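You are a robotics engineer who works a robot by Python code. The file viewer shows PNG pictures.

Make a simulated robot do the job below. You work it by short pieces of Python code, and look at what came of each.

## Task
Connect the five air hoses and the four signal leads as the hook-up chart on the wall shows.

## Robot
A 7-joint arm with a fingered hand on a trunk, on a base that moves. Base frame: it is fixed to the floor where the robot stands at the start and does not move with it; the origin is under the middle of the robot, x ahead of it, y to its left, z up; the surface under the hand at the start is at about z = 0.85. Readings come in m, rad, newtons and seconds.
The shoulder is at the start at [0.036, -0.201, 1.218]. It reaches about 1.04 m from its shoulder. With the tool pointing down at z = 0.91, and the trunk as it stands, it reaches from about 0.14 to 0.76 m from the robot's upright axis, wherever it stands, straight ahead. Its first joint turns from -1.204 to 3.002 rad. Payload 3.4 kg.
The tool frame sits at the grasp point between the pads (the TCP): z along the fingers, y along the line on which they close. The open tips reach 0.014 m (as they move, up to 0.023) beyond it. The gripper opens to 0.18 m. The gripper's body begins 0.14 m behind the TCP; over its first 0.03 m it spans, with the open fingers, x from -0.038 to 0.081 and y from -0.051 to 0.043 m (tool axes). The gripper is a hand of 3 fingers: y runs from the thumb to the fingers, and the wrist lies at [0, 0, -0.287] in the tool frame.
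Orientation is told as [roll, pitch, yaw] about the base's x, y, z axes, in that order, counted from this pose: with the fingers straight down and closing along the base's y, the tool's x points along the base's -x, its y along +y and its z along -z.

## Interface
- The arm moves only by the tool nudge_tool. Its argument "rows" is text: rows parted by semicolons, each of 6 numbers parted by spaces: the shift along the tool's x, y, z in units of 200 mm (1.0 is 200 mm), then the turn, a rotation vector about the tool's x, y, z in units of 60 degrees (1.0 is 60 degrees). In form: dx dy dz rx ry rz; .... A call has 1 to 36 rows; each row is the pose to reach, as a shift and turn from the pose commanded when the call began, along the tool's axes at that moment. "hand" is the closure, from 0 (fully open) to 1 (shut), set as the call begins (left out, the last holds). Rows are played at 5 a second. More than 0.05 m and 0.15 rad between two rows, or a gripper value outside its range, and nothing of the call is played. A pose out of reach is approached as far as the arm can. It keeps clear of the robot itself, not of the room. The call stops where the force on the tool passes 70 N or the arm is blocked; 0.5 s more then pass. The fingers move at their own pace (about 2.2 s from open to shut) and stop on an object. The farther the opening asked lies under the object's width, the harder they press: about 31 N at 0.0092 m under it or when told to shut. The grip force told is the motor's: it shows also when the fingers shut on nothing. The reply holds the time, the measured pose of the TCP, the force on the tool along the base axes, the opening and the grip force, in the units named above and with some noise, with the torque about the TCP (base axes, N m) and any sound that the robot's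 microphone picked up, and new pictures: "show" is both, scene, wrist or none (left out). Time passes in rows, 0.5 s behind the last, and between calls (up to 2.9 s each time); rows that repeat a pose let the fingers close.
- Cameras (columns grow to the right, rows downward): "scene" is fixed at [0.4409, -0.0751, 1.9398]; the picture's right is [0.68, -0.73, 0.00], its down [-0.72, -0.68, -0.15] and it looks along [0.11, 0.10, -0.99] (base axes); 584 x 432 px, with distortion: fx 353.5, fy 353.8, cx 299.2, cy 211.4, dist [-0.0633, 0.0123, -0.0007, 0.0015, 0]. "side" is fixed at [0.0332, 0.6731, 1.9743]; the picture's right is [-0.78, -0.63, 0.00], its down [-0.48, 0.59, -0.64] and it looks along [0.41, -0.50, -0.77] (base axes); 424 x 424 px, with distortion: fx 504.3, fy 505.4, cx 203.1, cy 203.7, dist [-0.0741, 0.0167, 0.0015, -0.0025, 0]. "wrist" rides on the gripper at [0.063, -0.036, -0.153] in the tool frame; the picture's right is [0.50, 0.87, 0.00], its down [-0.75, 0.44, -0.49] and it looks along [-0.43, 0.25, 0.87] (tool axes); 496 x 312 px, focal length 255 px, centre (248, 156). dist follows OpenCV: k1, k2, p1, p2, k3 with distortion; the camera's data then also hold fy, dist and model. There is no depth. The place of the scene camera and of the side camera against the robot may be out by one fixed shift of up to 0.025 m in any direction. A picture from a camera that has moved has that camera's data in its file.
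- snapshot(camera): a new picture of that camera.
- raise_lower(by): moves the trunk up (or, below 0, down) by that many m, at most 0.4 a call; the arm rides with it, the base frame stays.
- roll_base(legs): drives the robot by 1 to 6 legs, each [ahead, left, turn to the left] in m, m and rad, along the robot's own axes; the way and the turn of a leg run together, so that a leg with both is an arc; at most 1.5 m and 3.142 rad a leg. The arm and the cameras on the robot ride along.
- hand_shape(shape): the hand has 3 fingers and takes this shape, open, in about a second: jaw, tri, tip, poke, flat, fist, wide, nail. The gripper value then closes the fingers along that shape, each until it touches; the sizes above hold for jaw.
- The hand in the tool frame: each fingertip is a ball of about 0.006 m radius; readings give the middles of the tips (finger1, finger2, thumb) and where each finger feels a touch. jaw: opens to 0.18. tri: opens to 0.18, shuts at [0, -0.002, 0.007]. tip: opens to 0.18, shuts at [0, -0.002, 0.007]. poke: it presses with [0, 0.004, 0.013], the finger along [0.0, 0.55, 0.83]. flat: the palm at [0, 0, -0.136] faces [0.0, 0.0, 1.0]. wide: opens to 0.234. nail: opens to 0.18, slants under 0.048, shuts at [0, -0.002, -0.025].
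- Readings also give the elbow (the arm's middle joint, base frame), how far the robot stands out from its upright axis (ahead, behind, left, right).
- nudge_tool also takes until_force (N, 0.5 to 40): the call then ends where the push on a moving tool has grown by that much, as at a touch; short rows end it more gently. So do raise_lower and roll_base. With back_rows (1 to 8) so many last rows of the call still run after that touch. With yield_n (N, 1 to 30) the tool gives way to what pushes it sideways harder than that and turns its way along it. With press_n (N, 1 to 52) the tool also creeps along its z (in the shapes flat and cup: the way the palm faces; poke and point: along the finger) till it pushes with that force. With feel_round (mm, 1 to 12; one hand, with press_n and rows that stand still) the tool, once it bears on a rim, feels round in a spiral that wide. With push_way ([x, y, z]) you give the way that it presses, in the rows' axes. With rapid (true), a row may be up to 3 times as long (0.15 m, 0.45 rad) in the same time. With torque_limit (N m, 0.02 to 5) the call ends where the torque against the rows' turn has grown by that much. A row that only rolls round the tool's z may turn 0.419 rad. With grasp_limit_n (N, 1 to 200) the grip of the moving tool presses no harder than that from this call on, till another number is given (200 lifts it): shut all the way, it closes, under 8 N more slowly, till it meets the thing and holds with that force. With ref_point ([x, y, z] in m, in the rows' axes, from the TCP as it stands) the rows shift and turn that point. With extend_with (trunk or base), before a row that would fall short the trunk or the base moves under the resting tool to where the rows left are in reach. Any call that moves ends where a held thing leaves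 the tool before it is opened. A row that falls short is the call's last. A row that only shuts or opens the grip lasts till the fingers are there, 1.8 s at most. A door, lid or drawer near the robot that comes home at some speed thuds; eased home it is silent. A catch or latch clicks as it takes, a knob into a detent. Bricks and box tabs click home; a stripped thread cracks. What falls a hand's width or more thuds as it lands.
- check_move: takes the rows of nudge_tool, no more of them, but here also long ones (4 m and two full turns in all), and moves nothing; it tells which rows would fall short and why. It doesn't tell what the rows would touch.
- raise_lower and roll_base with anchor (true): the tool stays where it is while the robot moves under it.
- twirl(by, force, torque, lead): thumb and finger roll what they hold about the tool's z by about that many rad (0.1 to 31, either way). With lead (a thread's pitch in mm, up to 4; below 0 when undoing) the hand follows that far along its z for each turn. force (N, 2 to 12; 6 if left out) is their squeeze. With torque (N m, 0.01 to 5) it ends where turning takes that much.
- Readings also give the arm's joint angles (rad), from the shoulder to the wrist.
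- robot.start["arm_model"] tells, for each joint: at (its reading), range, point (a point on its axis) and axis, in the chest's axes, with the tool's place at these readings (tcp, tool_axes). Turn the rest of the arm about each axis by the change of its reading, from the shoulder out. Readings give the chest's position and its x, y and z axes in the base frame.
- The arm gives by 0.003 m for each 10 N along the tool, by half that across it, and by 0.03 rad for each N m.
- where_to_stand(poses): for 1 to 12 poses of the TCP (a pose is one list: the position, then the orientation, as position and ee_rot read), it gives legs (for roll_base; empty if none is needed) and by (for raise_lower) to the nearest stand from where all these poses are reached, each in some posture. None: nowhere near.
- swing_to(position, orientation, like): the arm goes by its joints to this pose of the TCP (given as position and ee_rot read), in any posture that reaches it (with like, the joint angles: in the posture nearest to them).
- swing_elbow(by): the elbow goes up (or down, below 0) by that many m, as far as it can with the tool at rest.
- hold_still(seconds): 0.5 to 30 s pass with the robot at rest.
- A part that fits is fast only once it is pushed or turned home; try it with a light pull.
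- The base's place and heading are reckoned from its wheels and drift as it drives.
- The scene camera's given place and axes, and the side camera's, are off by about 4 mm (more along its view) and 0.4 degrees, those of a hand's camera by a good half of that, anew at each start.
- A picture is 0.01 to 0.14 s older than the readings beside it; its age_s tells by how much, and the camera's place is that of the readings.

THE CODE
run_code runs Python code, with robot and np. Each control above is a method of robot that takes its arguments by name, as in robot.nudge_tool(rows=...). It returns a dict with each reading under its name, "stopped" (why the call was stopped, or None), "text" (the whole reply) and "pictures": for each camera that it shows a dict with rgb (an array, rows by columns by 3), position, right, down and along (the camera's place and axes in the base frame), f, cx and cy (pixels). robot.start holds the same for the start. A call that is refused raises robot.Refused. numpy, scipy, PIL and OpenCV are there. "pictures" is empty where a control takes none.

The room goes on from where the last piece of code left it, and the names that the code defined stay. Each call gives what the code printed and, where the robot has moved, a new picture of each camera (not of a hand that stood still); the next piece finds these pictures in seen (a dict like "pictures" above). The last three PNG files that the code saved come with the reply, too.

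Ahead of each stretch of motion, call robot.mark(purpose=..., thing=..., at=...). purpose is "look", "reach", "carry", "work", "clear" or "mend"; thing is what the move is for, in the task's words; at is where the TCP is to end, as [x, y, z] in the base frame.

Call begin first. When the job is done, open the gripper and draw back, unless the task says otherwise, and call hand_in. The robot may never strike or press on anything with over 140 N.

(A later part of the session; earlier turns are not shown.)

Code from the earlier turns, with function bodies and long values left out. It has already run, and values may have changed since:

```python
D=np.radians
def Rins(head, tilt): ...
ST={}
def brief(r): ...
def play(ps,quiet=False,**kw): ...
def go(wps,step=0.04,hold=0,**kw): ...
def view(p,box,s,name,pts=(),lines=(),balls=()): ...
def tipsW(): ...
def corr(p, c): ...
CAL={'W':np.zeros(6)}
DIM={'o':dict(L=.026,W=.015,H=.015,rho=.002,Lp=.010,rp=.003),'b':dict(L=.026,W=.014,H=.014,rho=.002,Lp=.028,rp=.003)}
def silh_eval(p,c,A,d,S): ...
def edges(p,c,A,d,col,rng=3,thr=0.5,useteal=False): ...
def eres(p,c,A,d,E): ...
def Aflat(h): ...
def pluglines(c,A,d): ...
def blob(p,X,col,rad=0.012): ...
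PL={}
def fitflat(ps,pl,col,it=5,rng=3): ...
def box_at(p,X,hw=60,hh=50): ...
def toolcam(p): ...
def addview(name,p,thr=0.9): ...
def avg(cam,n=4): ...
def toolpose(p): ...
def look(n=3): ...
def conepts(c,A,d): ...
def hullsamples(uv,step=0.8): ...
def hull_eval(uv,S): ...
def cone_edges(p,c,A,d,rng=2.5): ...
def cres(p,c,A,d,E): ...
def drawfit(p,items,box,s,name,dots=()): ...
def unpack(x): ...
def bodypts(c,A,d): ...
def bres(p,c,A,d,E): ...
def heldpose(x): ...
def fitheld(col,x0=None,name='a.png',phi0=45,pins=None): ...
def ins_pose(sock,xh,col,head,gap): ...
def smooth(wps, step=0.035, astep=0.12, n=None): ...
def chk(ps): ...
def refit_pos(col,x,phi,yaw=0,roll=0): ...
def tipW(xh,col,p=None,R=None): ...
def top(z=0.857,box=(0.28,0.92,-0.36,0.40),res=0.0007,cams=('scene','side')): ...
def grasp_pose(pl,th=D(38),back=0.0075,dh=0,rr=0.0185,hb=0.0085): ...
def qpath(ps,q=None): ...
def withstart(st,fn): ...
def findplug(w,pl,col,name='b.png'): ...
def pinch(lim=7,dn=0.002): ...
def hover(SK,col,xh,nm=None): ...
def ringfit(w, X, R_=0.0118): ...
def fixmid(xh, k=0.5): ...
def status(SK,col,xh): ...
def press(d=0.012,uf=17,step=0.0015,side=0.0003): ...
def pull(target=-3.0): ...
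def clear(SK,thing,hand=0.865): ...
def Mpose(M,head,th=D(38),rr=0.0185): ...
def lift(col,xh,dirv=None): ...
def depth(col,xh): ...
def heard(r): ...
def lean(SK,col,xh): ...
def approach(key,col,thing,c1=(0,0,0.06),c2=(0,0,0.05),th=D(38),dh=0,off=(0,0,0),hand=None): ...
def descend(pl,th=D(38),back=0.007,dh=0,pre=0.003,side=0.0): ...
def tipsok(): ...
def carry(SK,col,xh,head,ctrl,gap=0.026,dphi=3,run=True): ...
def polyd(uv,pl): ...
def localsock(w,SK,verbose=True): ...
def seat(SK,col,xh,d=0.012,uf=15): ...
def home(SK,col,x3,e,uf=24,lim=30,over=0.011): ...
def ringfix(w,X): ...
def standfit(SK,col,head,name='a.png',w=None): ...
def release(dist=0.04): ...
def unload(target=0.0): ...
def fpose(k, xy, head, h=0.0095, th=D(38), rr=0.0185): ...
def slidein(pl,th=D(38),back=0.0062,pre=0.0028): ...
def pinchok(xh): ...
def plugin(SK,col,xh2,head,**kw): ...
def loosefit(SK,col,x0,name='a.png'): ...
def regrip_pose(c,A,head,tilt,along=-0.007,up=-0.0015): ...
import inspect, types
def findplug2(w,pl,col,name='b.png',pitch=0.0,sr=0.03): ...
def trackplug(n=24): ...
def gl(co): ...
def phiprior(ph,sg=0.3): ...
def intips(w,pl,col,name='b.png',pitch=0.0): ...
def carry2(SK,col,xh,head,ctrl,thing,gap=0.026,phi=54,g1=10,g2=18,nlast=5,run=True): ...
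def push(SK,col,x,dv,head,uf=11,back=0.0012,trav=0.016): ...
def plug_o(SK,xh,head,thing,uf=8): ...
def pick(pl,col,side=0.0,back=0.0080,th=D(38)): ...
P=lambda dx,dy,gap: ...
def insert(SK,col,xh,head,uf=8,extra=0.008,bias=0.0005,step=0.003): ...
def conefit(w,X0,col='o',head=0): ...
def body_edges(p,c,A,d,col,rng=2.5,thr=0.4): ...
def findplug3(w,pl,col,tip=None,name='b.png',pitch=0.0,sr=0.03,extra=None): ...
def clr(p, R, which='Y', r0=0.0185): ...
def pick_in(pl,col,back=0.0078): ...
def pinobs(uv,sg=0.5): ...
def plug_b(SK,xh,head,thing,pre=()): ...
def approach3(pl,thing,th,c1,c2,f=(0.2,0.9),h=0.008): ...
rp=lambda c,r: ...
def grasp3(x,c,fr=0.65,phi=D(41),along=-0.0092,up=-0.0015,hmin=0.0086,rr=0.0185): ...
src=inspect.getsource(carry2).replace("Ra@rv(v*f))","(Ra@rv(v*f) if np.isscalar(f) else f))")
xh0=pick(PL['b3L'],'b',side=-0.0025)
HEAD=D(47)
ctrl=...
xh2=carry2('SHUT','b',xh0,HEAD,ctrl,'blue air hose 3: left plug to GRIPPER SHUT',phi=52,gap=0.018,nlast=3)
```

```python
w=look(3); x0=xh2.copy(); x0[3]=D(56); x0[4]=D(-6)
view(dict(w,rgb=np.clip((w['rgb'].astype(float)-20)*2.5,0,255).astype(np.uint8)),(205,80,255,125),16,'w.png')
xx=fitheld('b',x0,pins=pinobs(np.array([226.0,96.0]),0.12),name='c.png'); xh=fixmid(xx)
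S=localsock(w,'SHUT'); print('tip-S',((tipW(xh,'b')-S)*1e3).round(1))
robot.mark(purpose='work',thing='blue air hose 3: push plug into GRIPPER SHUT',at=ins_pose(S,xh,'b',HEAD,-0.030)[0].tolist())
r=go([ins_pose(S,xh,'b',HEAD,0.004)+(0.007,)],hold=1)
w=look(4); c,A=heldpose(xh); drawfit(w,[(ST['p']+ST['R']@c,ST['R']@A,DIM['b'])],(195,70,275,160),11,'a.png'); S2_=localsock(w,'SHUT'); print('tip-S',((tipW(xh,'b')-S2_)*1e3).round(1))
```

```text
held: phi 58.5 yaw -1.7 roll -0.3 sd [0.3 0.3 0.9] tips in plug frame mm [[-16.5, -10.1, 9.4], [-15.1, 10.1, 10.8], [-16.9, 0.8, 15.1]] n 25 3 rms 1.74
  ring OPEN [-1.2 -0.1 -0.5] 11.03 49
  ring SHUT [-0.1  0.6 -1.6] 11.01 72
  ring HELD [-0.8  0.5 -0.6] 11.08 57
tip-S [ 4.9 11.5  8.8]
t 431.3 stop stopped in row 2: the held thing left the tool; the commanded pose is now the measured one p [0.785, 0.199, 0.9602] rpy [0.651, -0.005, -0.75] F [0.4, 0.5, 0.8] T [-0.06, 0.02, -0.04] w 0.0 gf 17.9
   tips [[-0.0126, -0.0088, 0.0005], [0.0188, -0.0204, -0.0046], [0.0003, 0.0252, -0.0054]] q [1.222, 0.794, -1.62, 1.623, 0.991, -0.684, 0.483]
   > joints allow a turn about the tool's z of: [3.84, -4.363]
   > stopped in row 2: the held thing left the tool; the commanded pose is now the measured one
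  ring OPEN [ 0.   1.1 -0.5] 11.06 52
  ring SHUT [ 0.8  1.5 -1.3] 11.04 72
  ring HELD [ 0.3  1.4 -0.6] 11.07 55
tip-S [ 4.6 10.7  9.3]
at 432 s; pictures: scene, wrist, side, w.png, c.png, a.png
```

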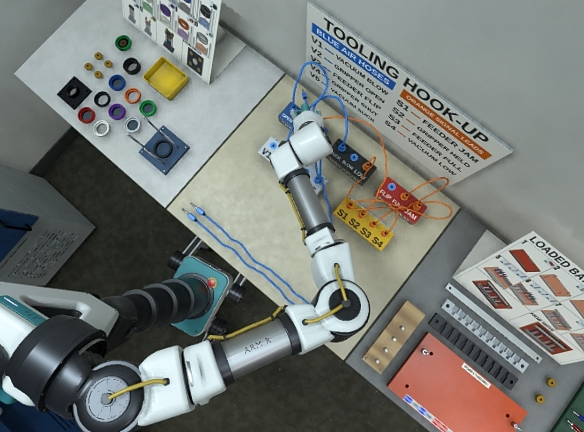

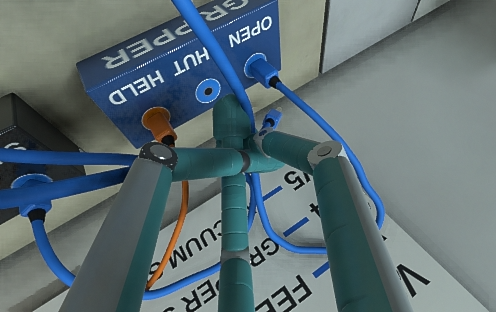

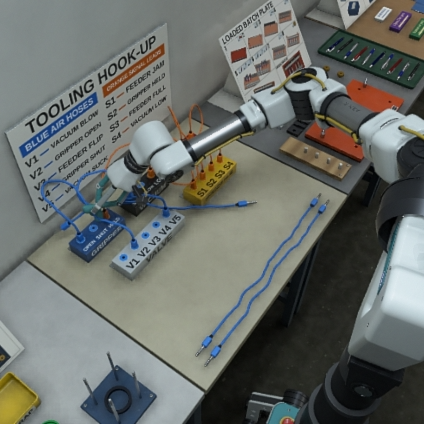

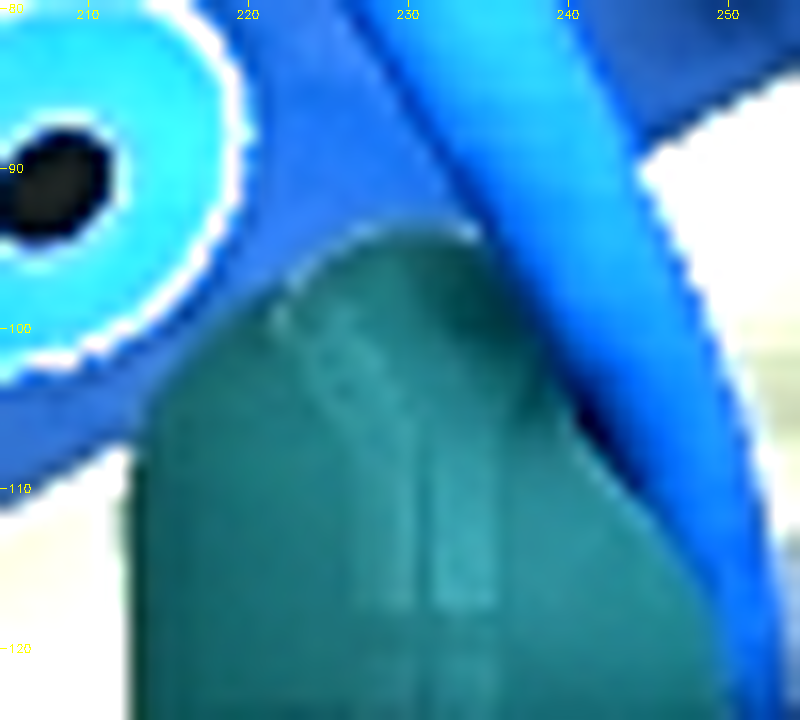

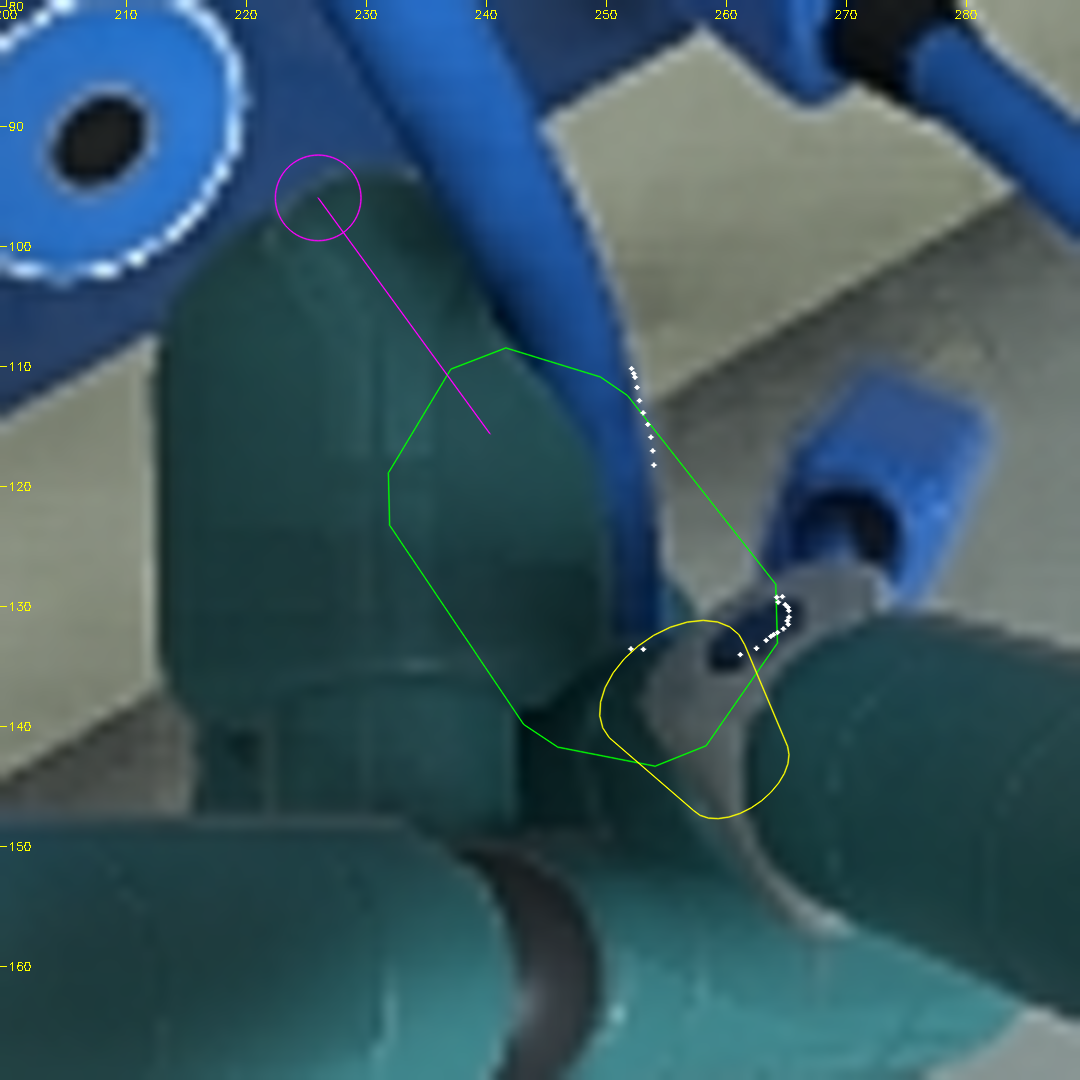

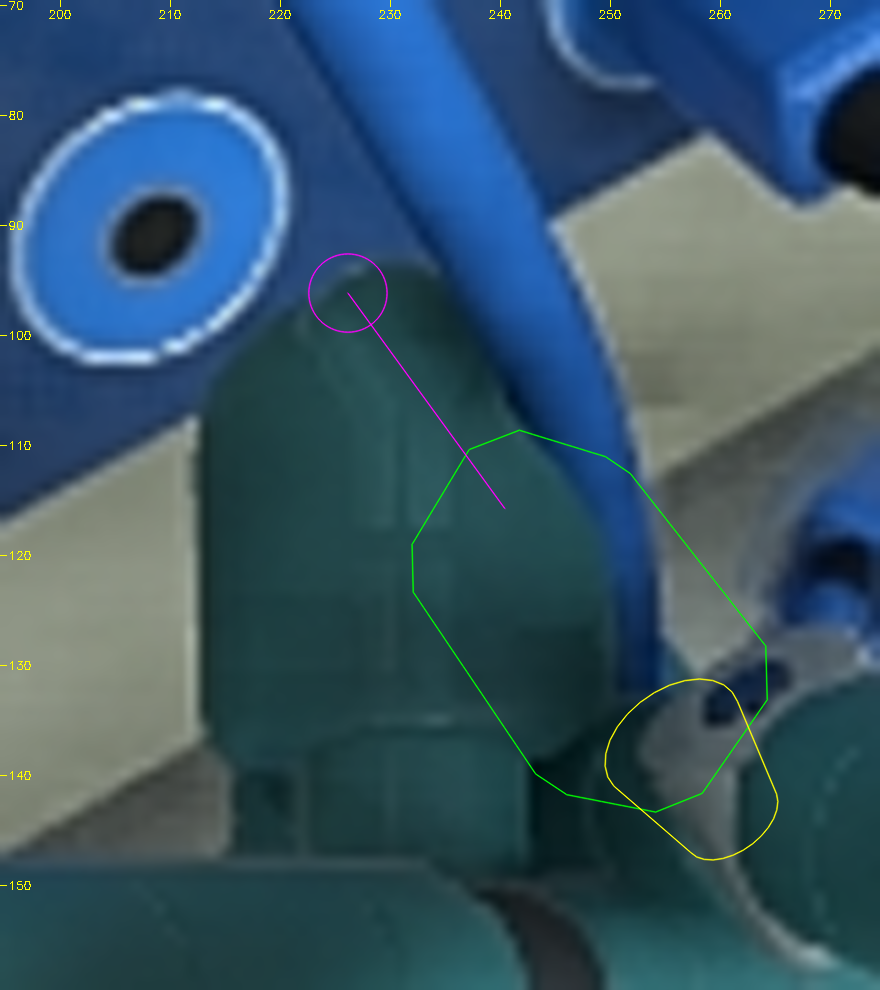

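```python
robot.mark(purpose='mend',thing='blue air hose 3: back out of the lane after its plug slipped',at=[0.56,0.12,1.05])
R0_=ST['cR'].copy()
r=go([((0.772,0.178,0.975),R0_,0.008),((0.755,0.160,0.990),Rins(D(40),D(38)),0.008)],until_force=8)
if not r['stopped']:
    p0,Rr=ST['cp'].copy(),ST['cR'].copy()
    r=play([(p0+np.array([-0.003,-0.002,0.002])*k,Rr) for k in range(1,6)],hand=0.88,grasp_limit_n=12)
w=look(3); view(w,(0,0,496,312),2,'w.png')
```

```text
t 434.9 stop None p [0.7537, 0.1603, 0.9882] rpy [0.663, 0.001, -0.871] F [1.6, 0.4, 0.9] T [-0.03, 0.0, -0.01] w 0.0 gf 18.6
   tips [[-0.0126, -0.0088, 0.0005], [0.0188, -0.0204, -0.0046], [0.0003, 0.0252, -0.0054]] q [1.185, 0.93, -1.569, 1.831, 0.833, -0.78, 0.71]
   > joints allow a turn about the tool's z of: [3.84, -4.363]
t 436.6 stop None p [0.7404, 0.1491, 0.9997] rpy [0.665, 0.001, -0.869] F [1.0, 0.2, 0.8] T [0.01, -0.01, 0.03] w 0.0093 gf 0.0
   tips [[0.0001, -0.0065, 0.0007], [-0.0208, 0.0082, 0.009], [0.0001, 0.0116, -0.002]] q [1.183, 0.979, -1.56, 1.901, 0.822, -0.798, 0.724]
   > joints allow a turn about the tool's z of: [3.84, -4.363]
at 437 s; pictures: scene, wrist, side, w.png
```

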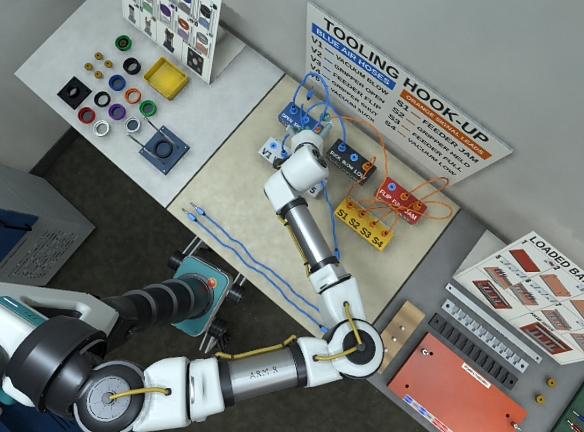

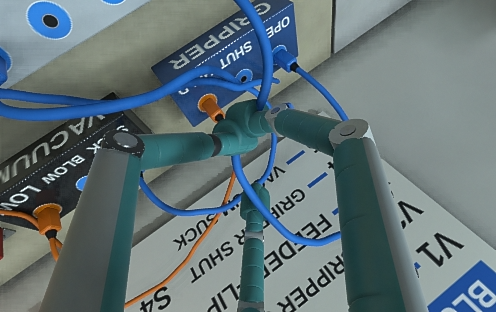

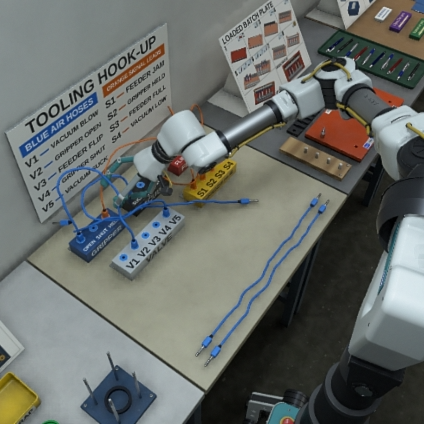

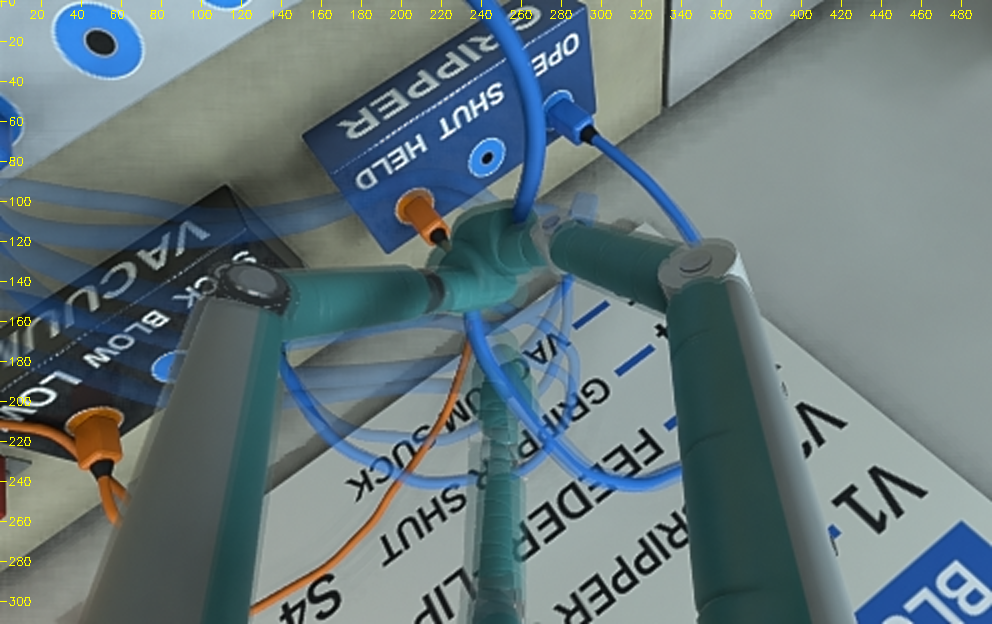

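```python
r=robot.hold_still(seconds=0.5); brief(r); ST['r']=r
w=look(3); view(w,(0,0,496,312),2,'w.png')
p=corr(avg('side',4),CAL['SD']); view(p,(30,120,270,290),4,'s.png')
```

```text
t 438.3 stop None p [0.7399, 0.1487, 0.9997] rpy [0.665, 0.001, -0.869] F [1.1, -0.5, 0.6] T [0.0, 0.05, 0.02] w 0.0034 gf 1.0
   tips [[0.0039, -0.0096, 0.0049], [-0.0267, 0.0146, 0.006], [0.0005, 0.0054, 0.0054]] q [1.183, 0.981, -1.56, 1.902, 0.824, -0.798, 0.724]
   > mean force: [0.34, -0.77, 0.63]
at 438 s; pictures: scene, wrist, side, w.png, s.png
```

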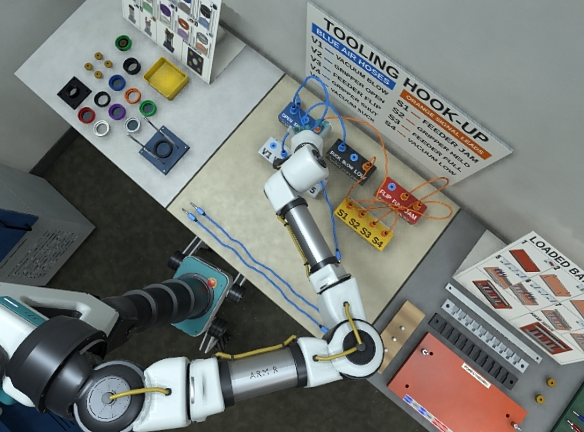

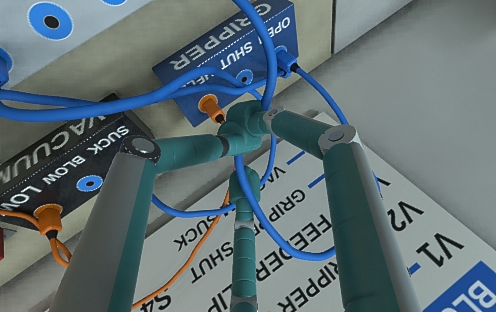

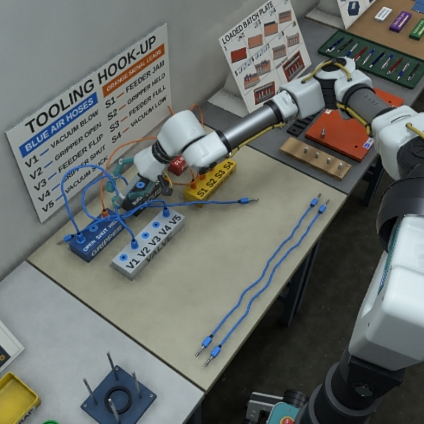

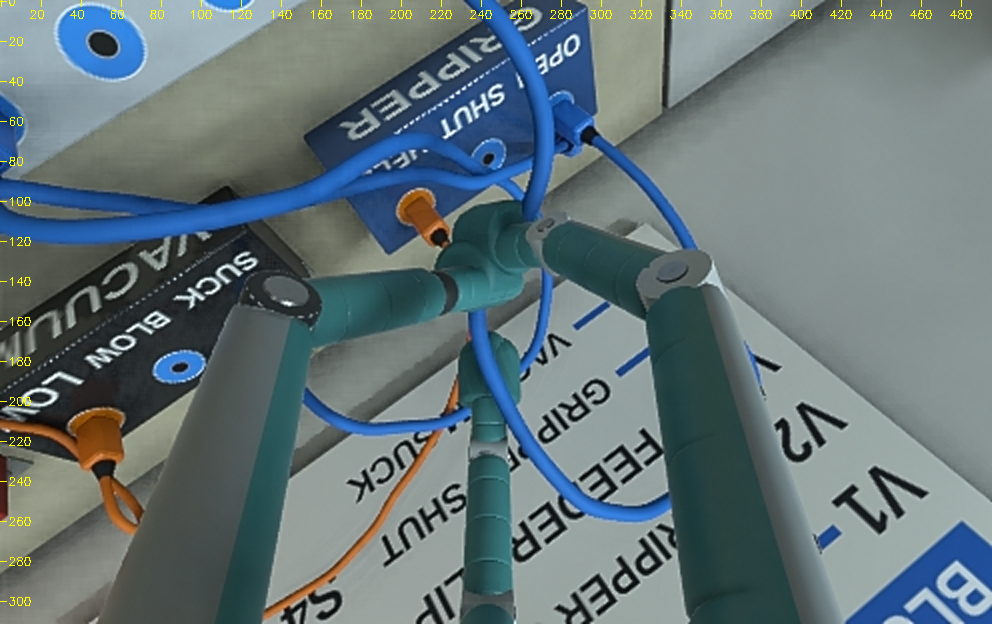

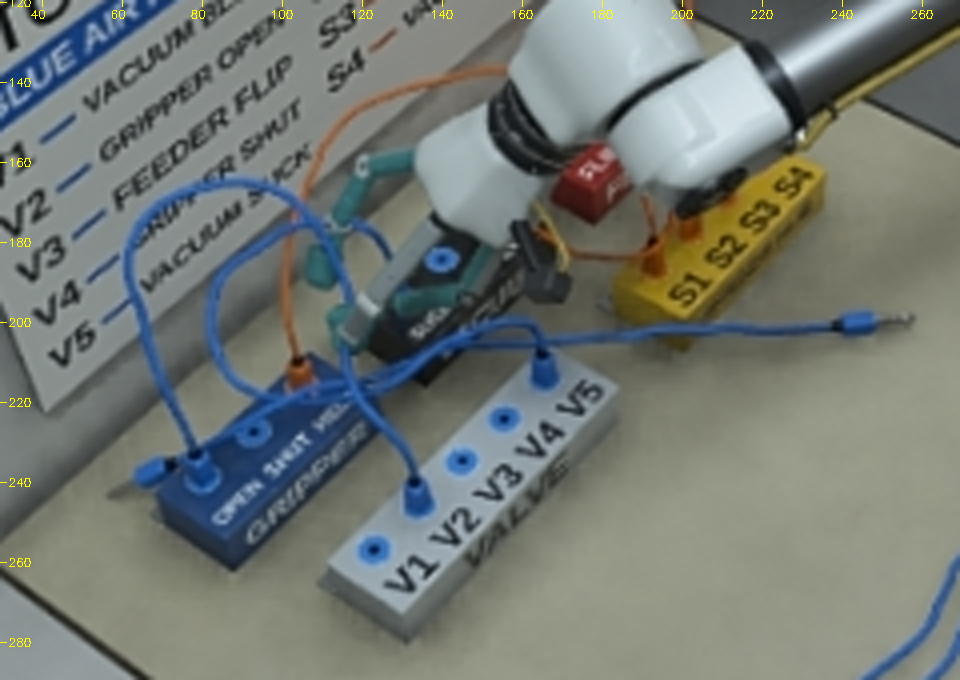

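```python
ps=smooth([((0.70,0.125,1.02),Rins(D(30),D(38))),((0.62,0.11,1.04),Rins(D(25),D(30))),((0.55,0.06,1.04),Rins(D(30),D(15)))],step=0.02)
r=play(ps)
if not r['stopped']:
    r=play([ps[-1]]*3,hand=0.72,grasp_limit_n=25)
w=look(3); top()
p=ST['side']; view(p,(30,120,270,290),4,'s.png')
```

```text
t 442.5 stop stopped in row 12: the force on the tool passed its limit at 72 N (the readings are from after the stop); the commanded pose is now the measured one p [0.5757, 0.0863, 1.0121] rpy [0.267, -0.007, -1.056] F [22.8, 20.5, -22.6] T [-0.37, 0.2, -0.12] w 0.0007 gf 0.7
   tips [[-0.0015, -0.0035, 0.0069], [-0.0281, 0.0165, 0.0075], [0.0, 0.0183, 0.0022]] q [1.246, 1.115, -1.536, 2.316, 1.052, -1.332, 0.988]
   > joints allow a turn about the tool's z of: [2.094, -4.014]
   > stops so far: 1, the hardest at 72 N
   > stopped in row 12: the force on the tool passed its limit at 72 N (the readings are from after the stop); the commanded pose is now the measured one
at 442 s; hardest force stop 72 N; pictures: scene, wrist, side, t1.png, t2.png, s.png
```

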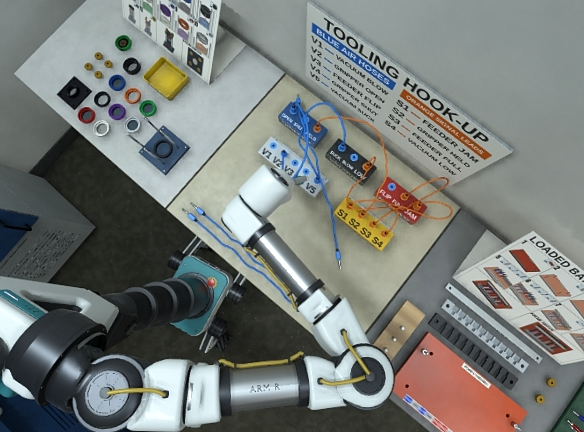

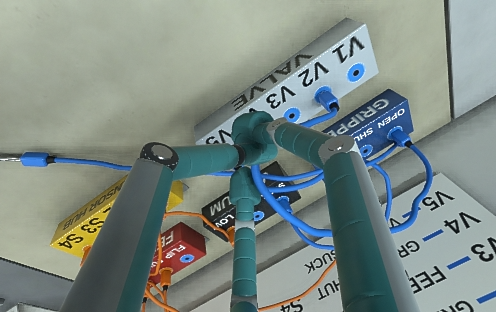

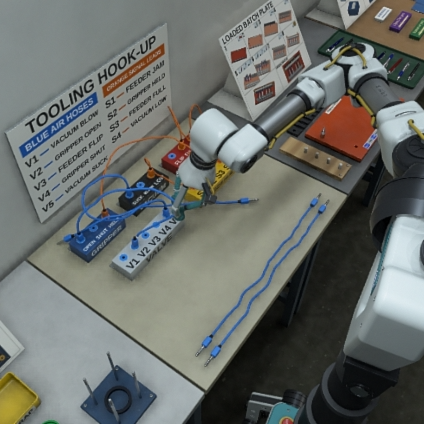

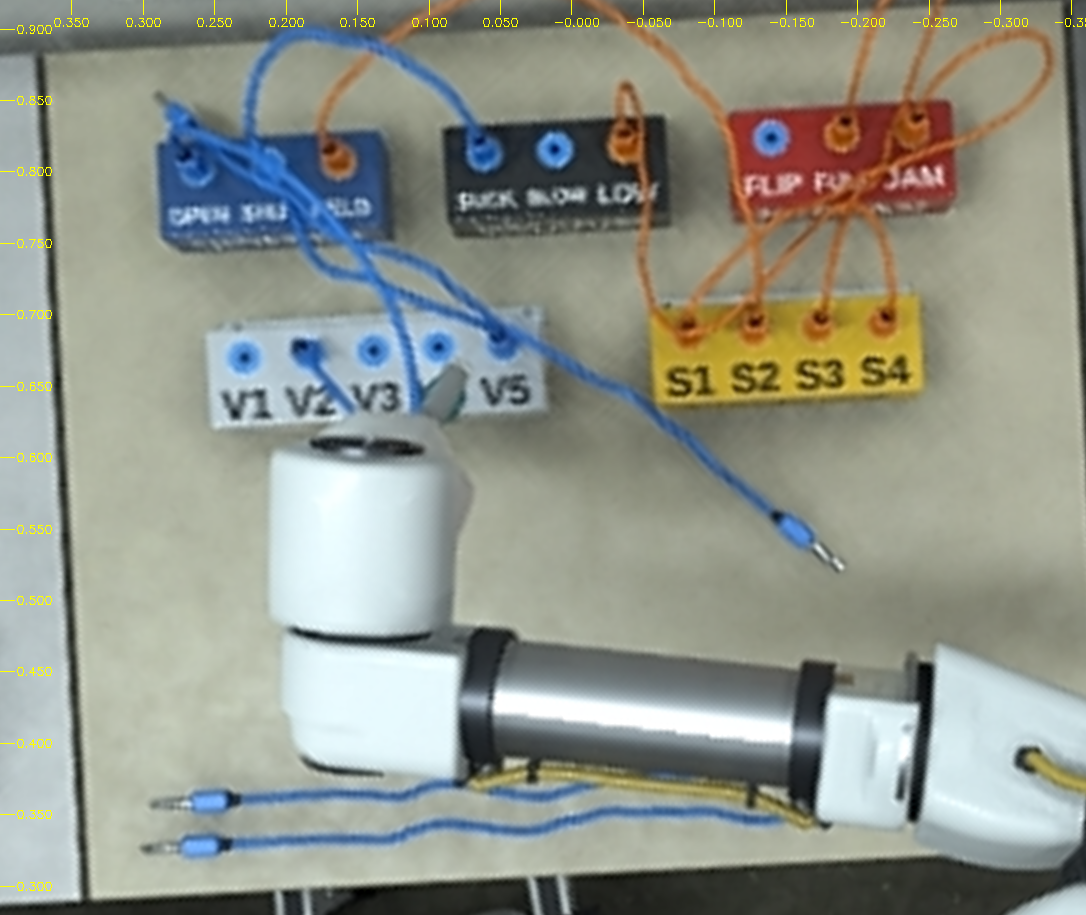

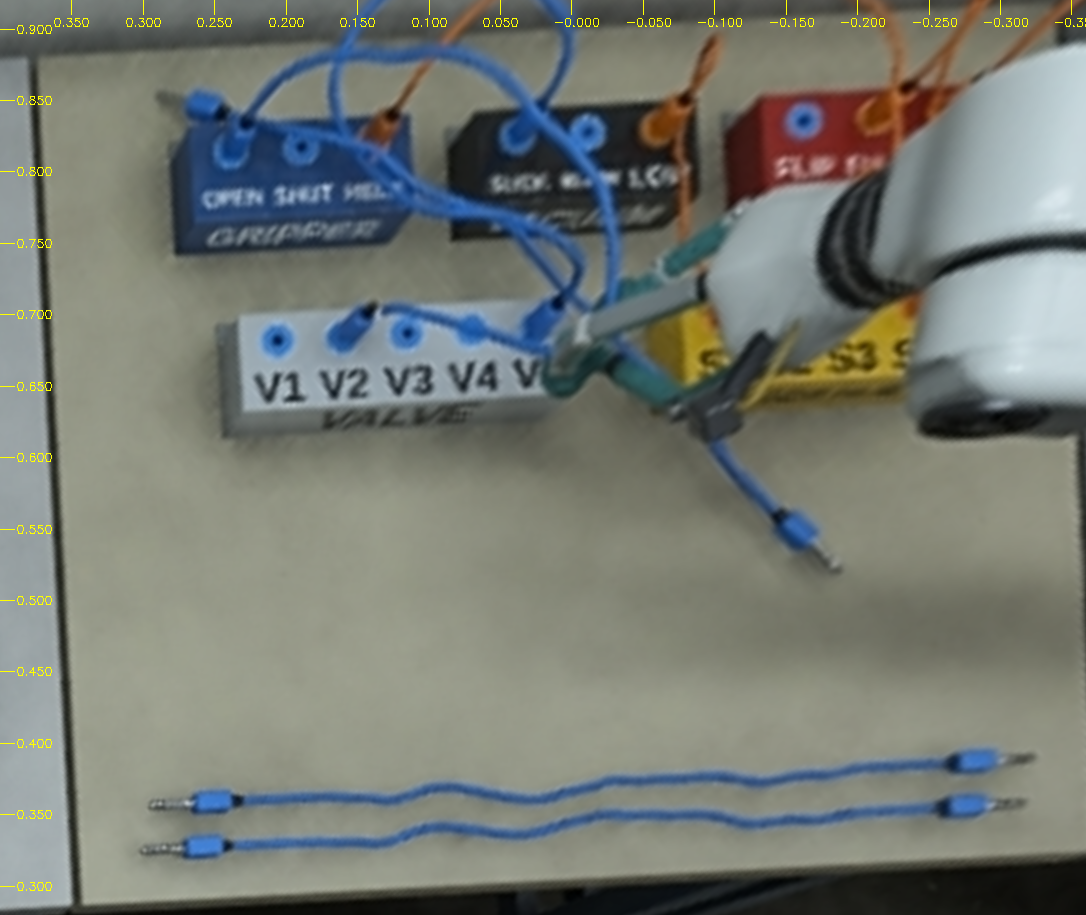

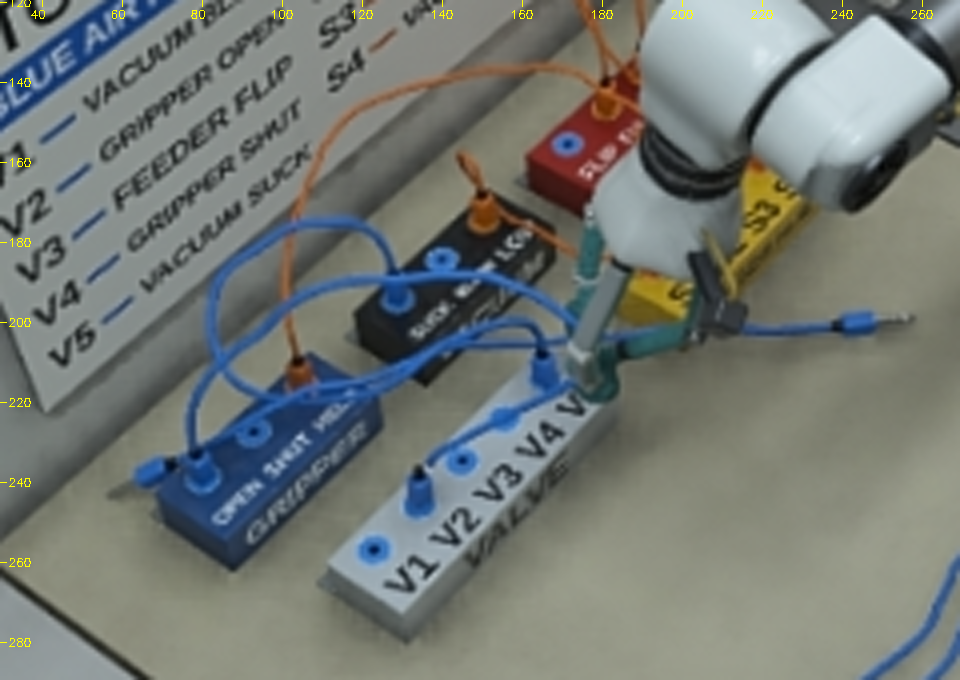

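```python
import inspect
top()
```

```text
at 442 s; pictures: t1.png, t2.png
```

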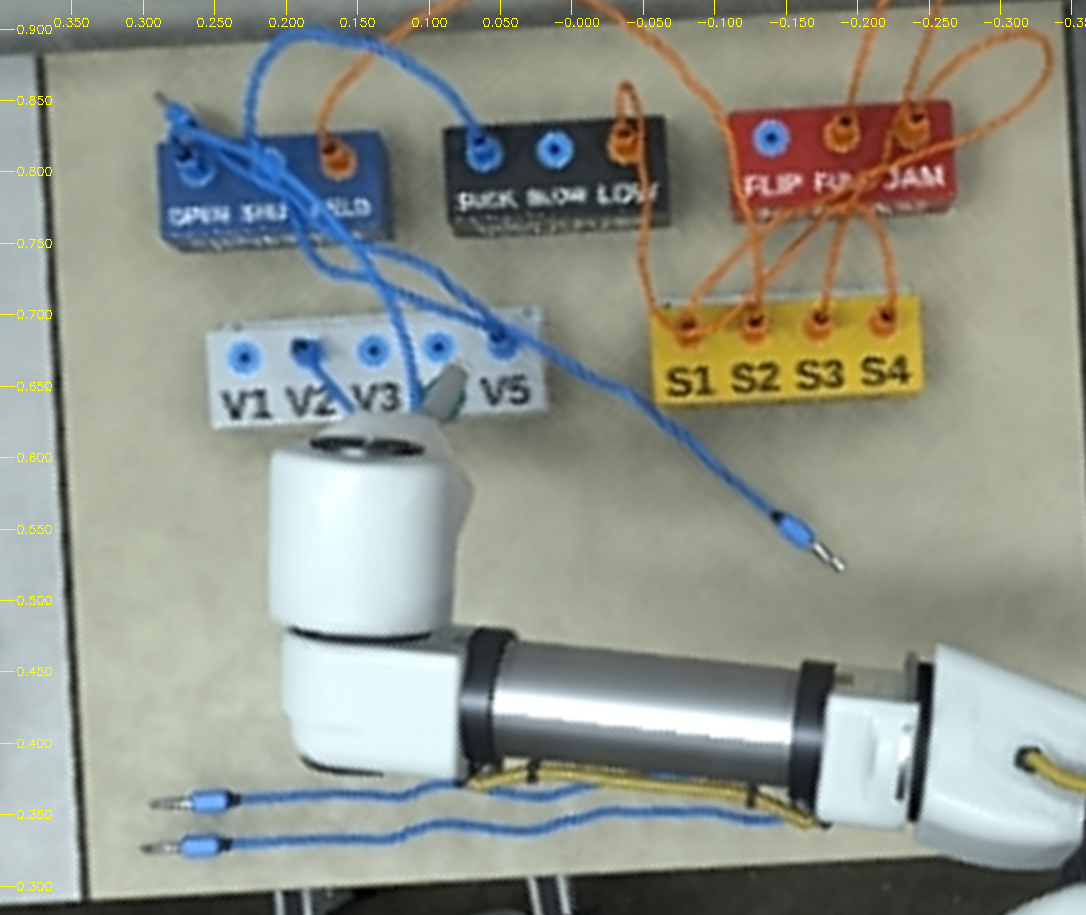

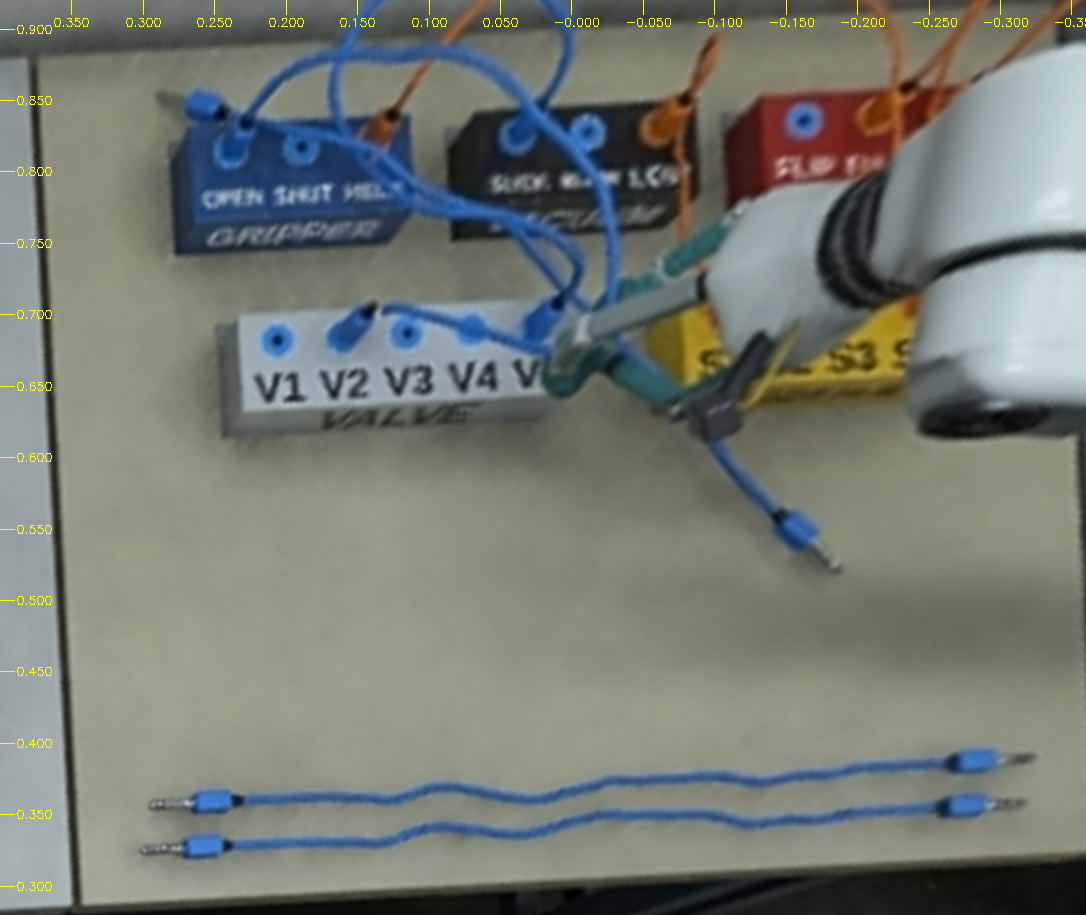

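```python
print(ST['r']['text'])
print(ST['cp'],ST['p'])
from PIL import Image
w=avg('wrist',3)
Image.fromarray(np.clip(w['rgb'],0,255).astype(np.uint8)).resize((1240,780),Image.LANCZOS).save('a.png')
s=avg('side',6)
im=Image.fromarray(np.clip(s['rgb'],0,255).astype(np.uint8)); im.resize((1060,1060),Image.LANCZOS).save('b.png')
```

```text
time: 442.5
position: [0.5757, 0.0863, 1.0121]
ee_rot: [0.267, -0.007, -1.056]
force: [22.8, 20.5, -22.6]
torque: [-0.37, 0.2, -0.12]
width: 0.0007
gripper_force: 0.7
shape: jaw
fingertips: [[-0.0015, -0.0035, 0.0069], [-0.0281, 0.0165, 0.0075], [0.0, 0.0183, 0.0022]]
joint angles: [1.246, 1.115, -1.536, 2.316, 1.052, -1.332, 0.988]
elbow: [0.362, -0.2939, 1.3202]
joints allow a turn about the tool's z of: [2.094, -4.014]
trunk travel left (down, up): [-0.487, 0.055]
robot x, y, heading: [0.0286, 0.1674, 0.257]
stands out: [0.552, 0.267, 0.262, 0.601]
chest position: [0.0429, 0.1711, 1.382]
chest axes: [[0.9681, 0.2504, -0.0114], [-0.2504, 0.9681, 0.0011], [0.0113, 0.0018, 0.9999]]
stops so far: 1, the hardest at 72 N
stopped in row 12: the force on the tool passed its limit at 72 N (the readings are from after the stop); the commanded pose is now the measured one
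[0.57608623 0.08642086 1.01264332] [0.57608623 0.08642086 1.01264332]
at 442 s; pictures: a.png, b.png
```

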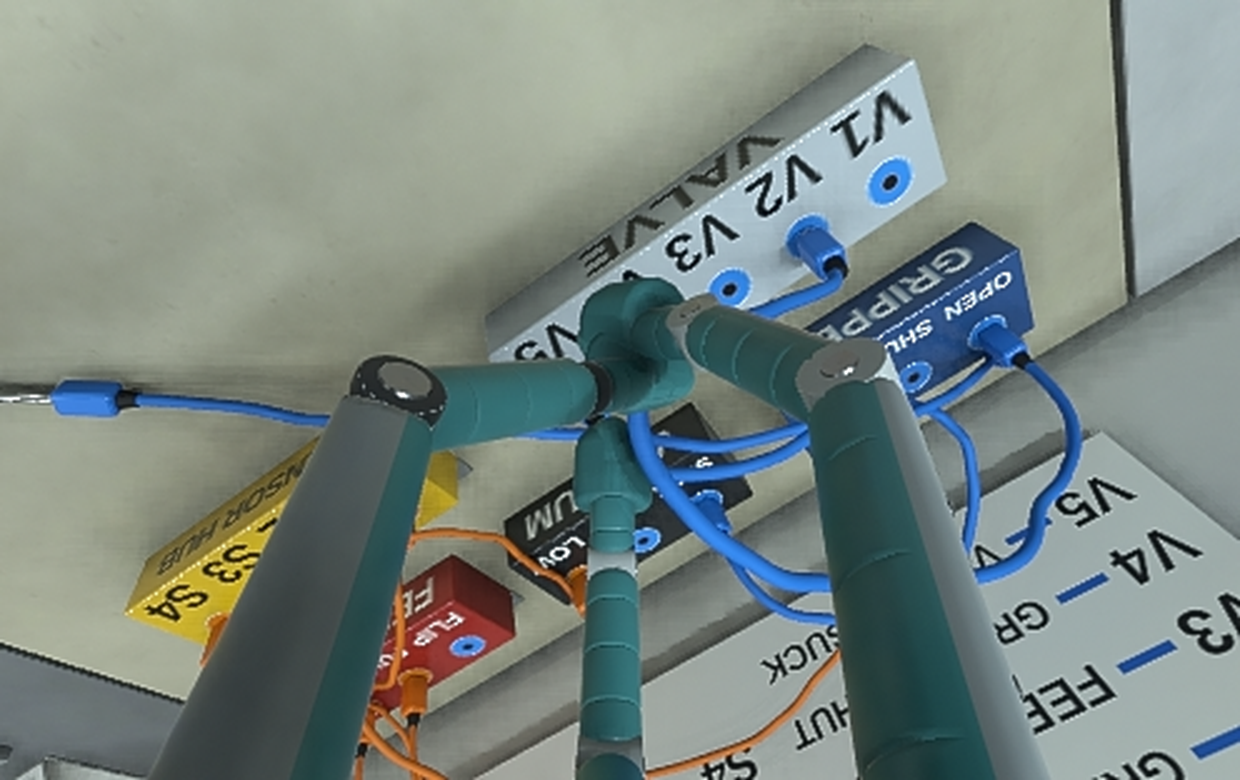

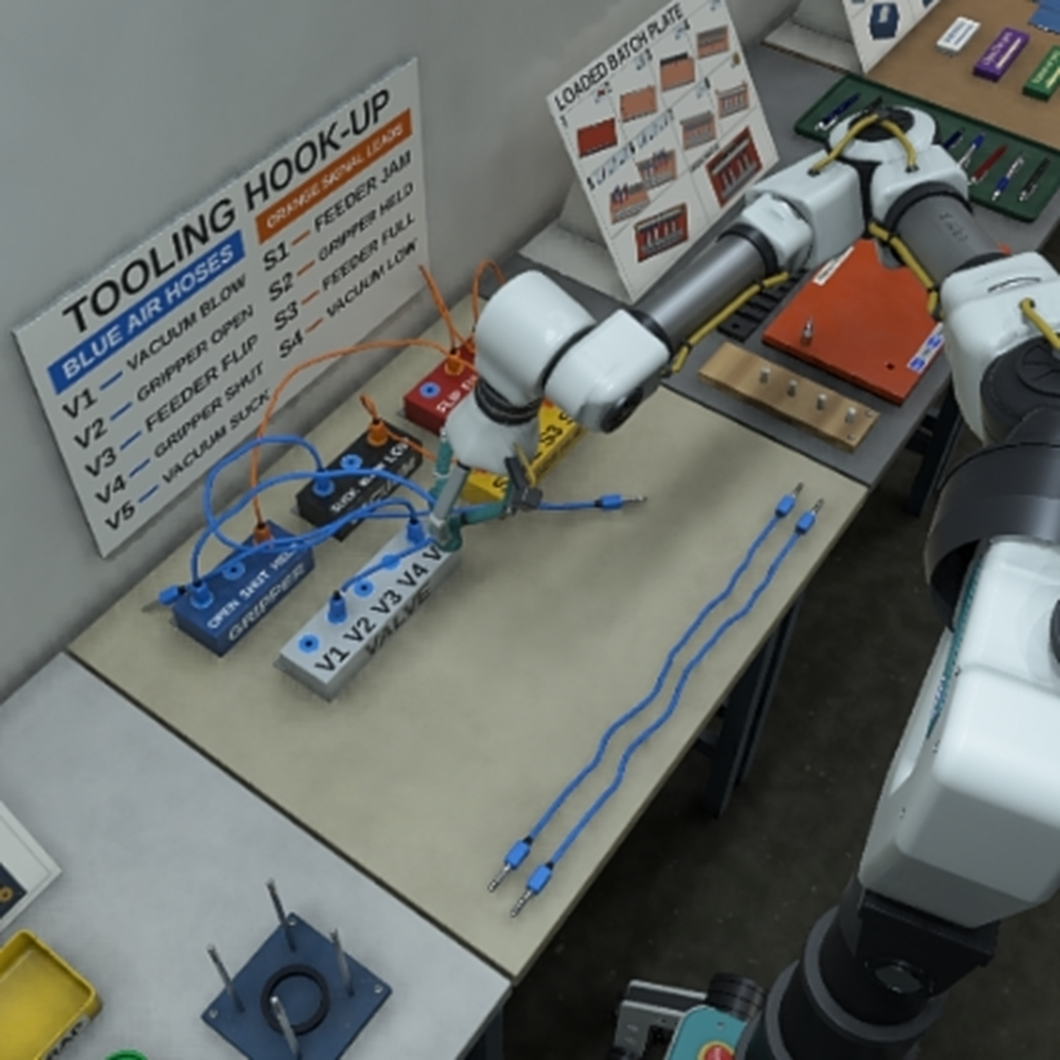

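```python
p1=ST['cp']+np.array([0.0145,0.0145,-0.014])
robot.mark(purpose='mend',thing='free the fingers from air hose V2-GRIPPER OPEN',at=[float(x) for x in p1])
r=go([(p1,ST['cR'],0.0065)],hold=4,hand=0.62,grasp_limit_n=30)
w=look(2); view(w,(0,0,496,312),2.4,'a.png')
```

```text
t 444.2 stop None p [0.5952, 0.104, 1.002] rpy [0.314, -0.003, -1.064] F [25.6, 19.4, -12.5] T [0.35, -0.73, -0.37] w 0.0548 gf 0.0
   tips [[0.0348, 0.0201, 0.0087], [-0.0352, 0.0199, 0.007], [0.0002, -0.026, 0.0075]] q [1.218, 1.068, -1.539, 2.262, 0.988, -1.292, 1.005]
   > mean force: [26.25, 20.8, -13.56]
   > joints allow a turn about the tool's z of: [2.094, -4.014]
   > stops so far: 1, the hardest at 72 N
at 444 s; pictures: scene, wrist, side, a.png
```

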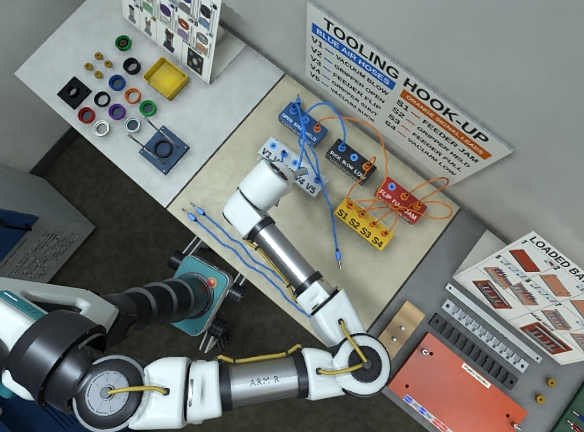

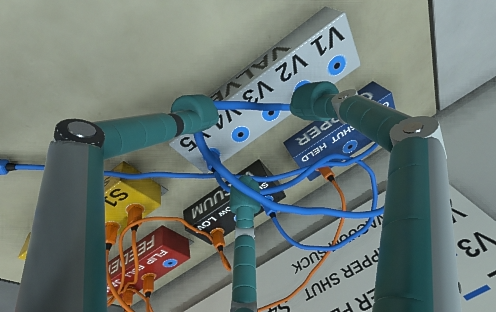

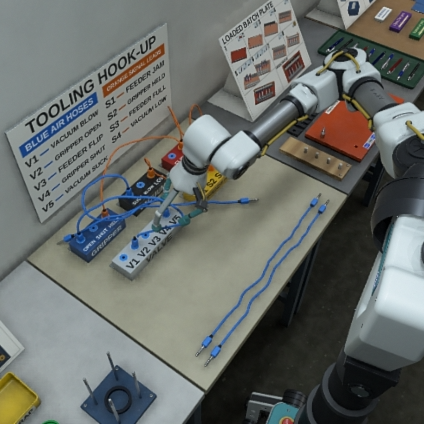

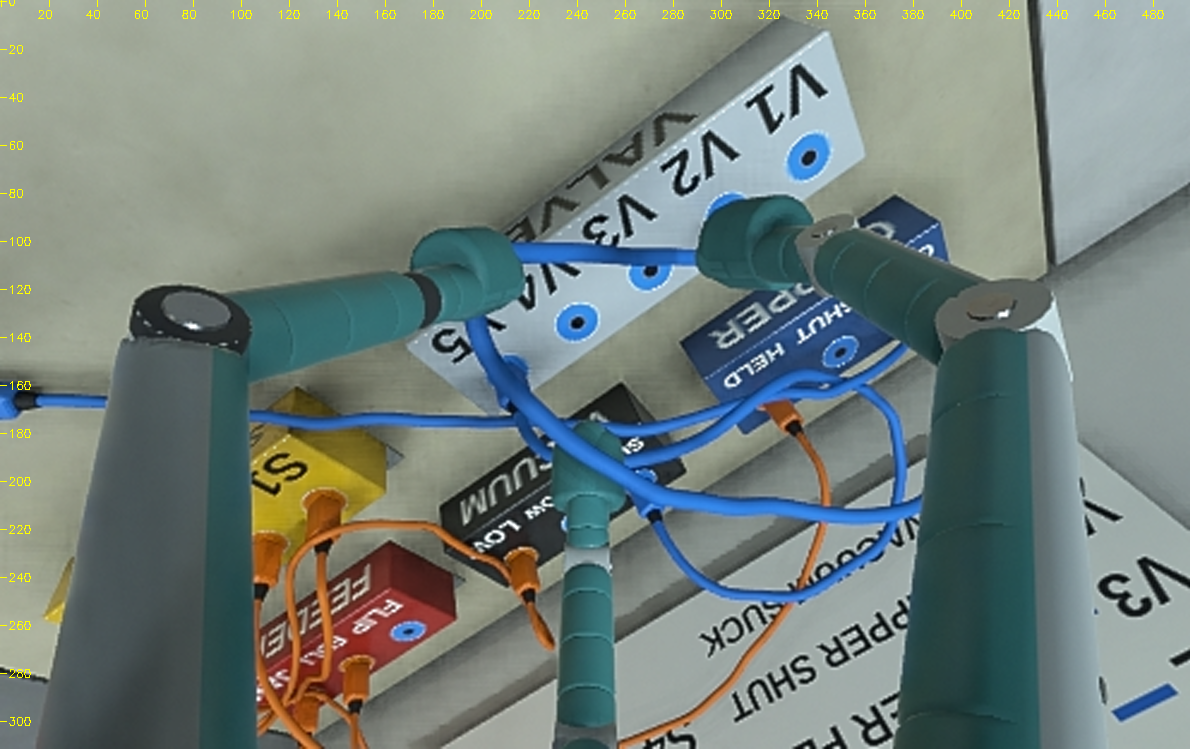

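```python
print([np.round(t,4) for t in tipsW()], ST['R'].round(3))
w=look(4); view(w,(150,70,330,200),6,'a.png',balls=[(t,0.006) for t in tipsW()])
s=corr(avg('side',10),CAL['SD']); view(s,(110,170,210,250),11,'b.png',balls=[(t,0.006) for t in tipsW()])
s=corr(avg('scene',10),CAL['SC']); view(s,(255,130,345,210),11,'c.png',balls=[(t,0.006) for t in tipsW()])
```

```text
[array([0.5975, 0.1456, 1.0009]), array([0.6309, 0.0841, 1.0027]), array([0.5757, 0.0939, 0.988 ])] [[-0.485  0.831  0.272]
 [ 0.874  0.463  0.147]
 [-0.003  0.309 -0.951]]
at 450 s; pictures: a.png, b.png, c.png
```

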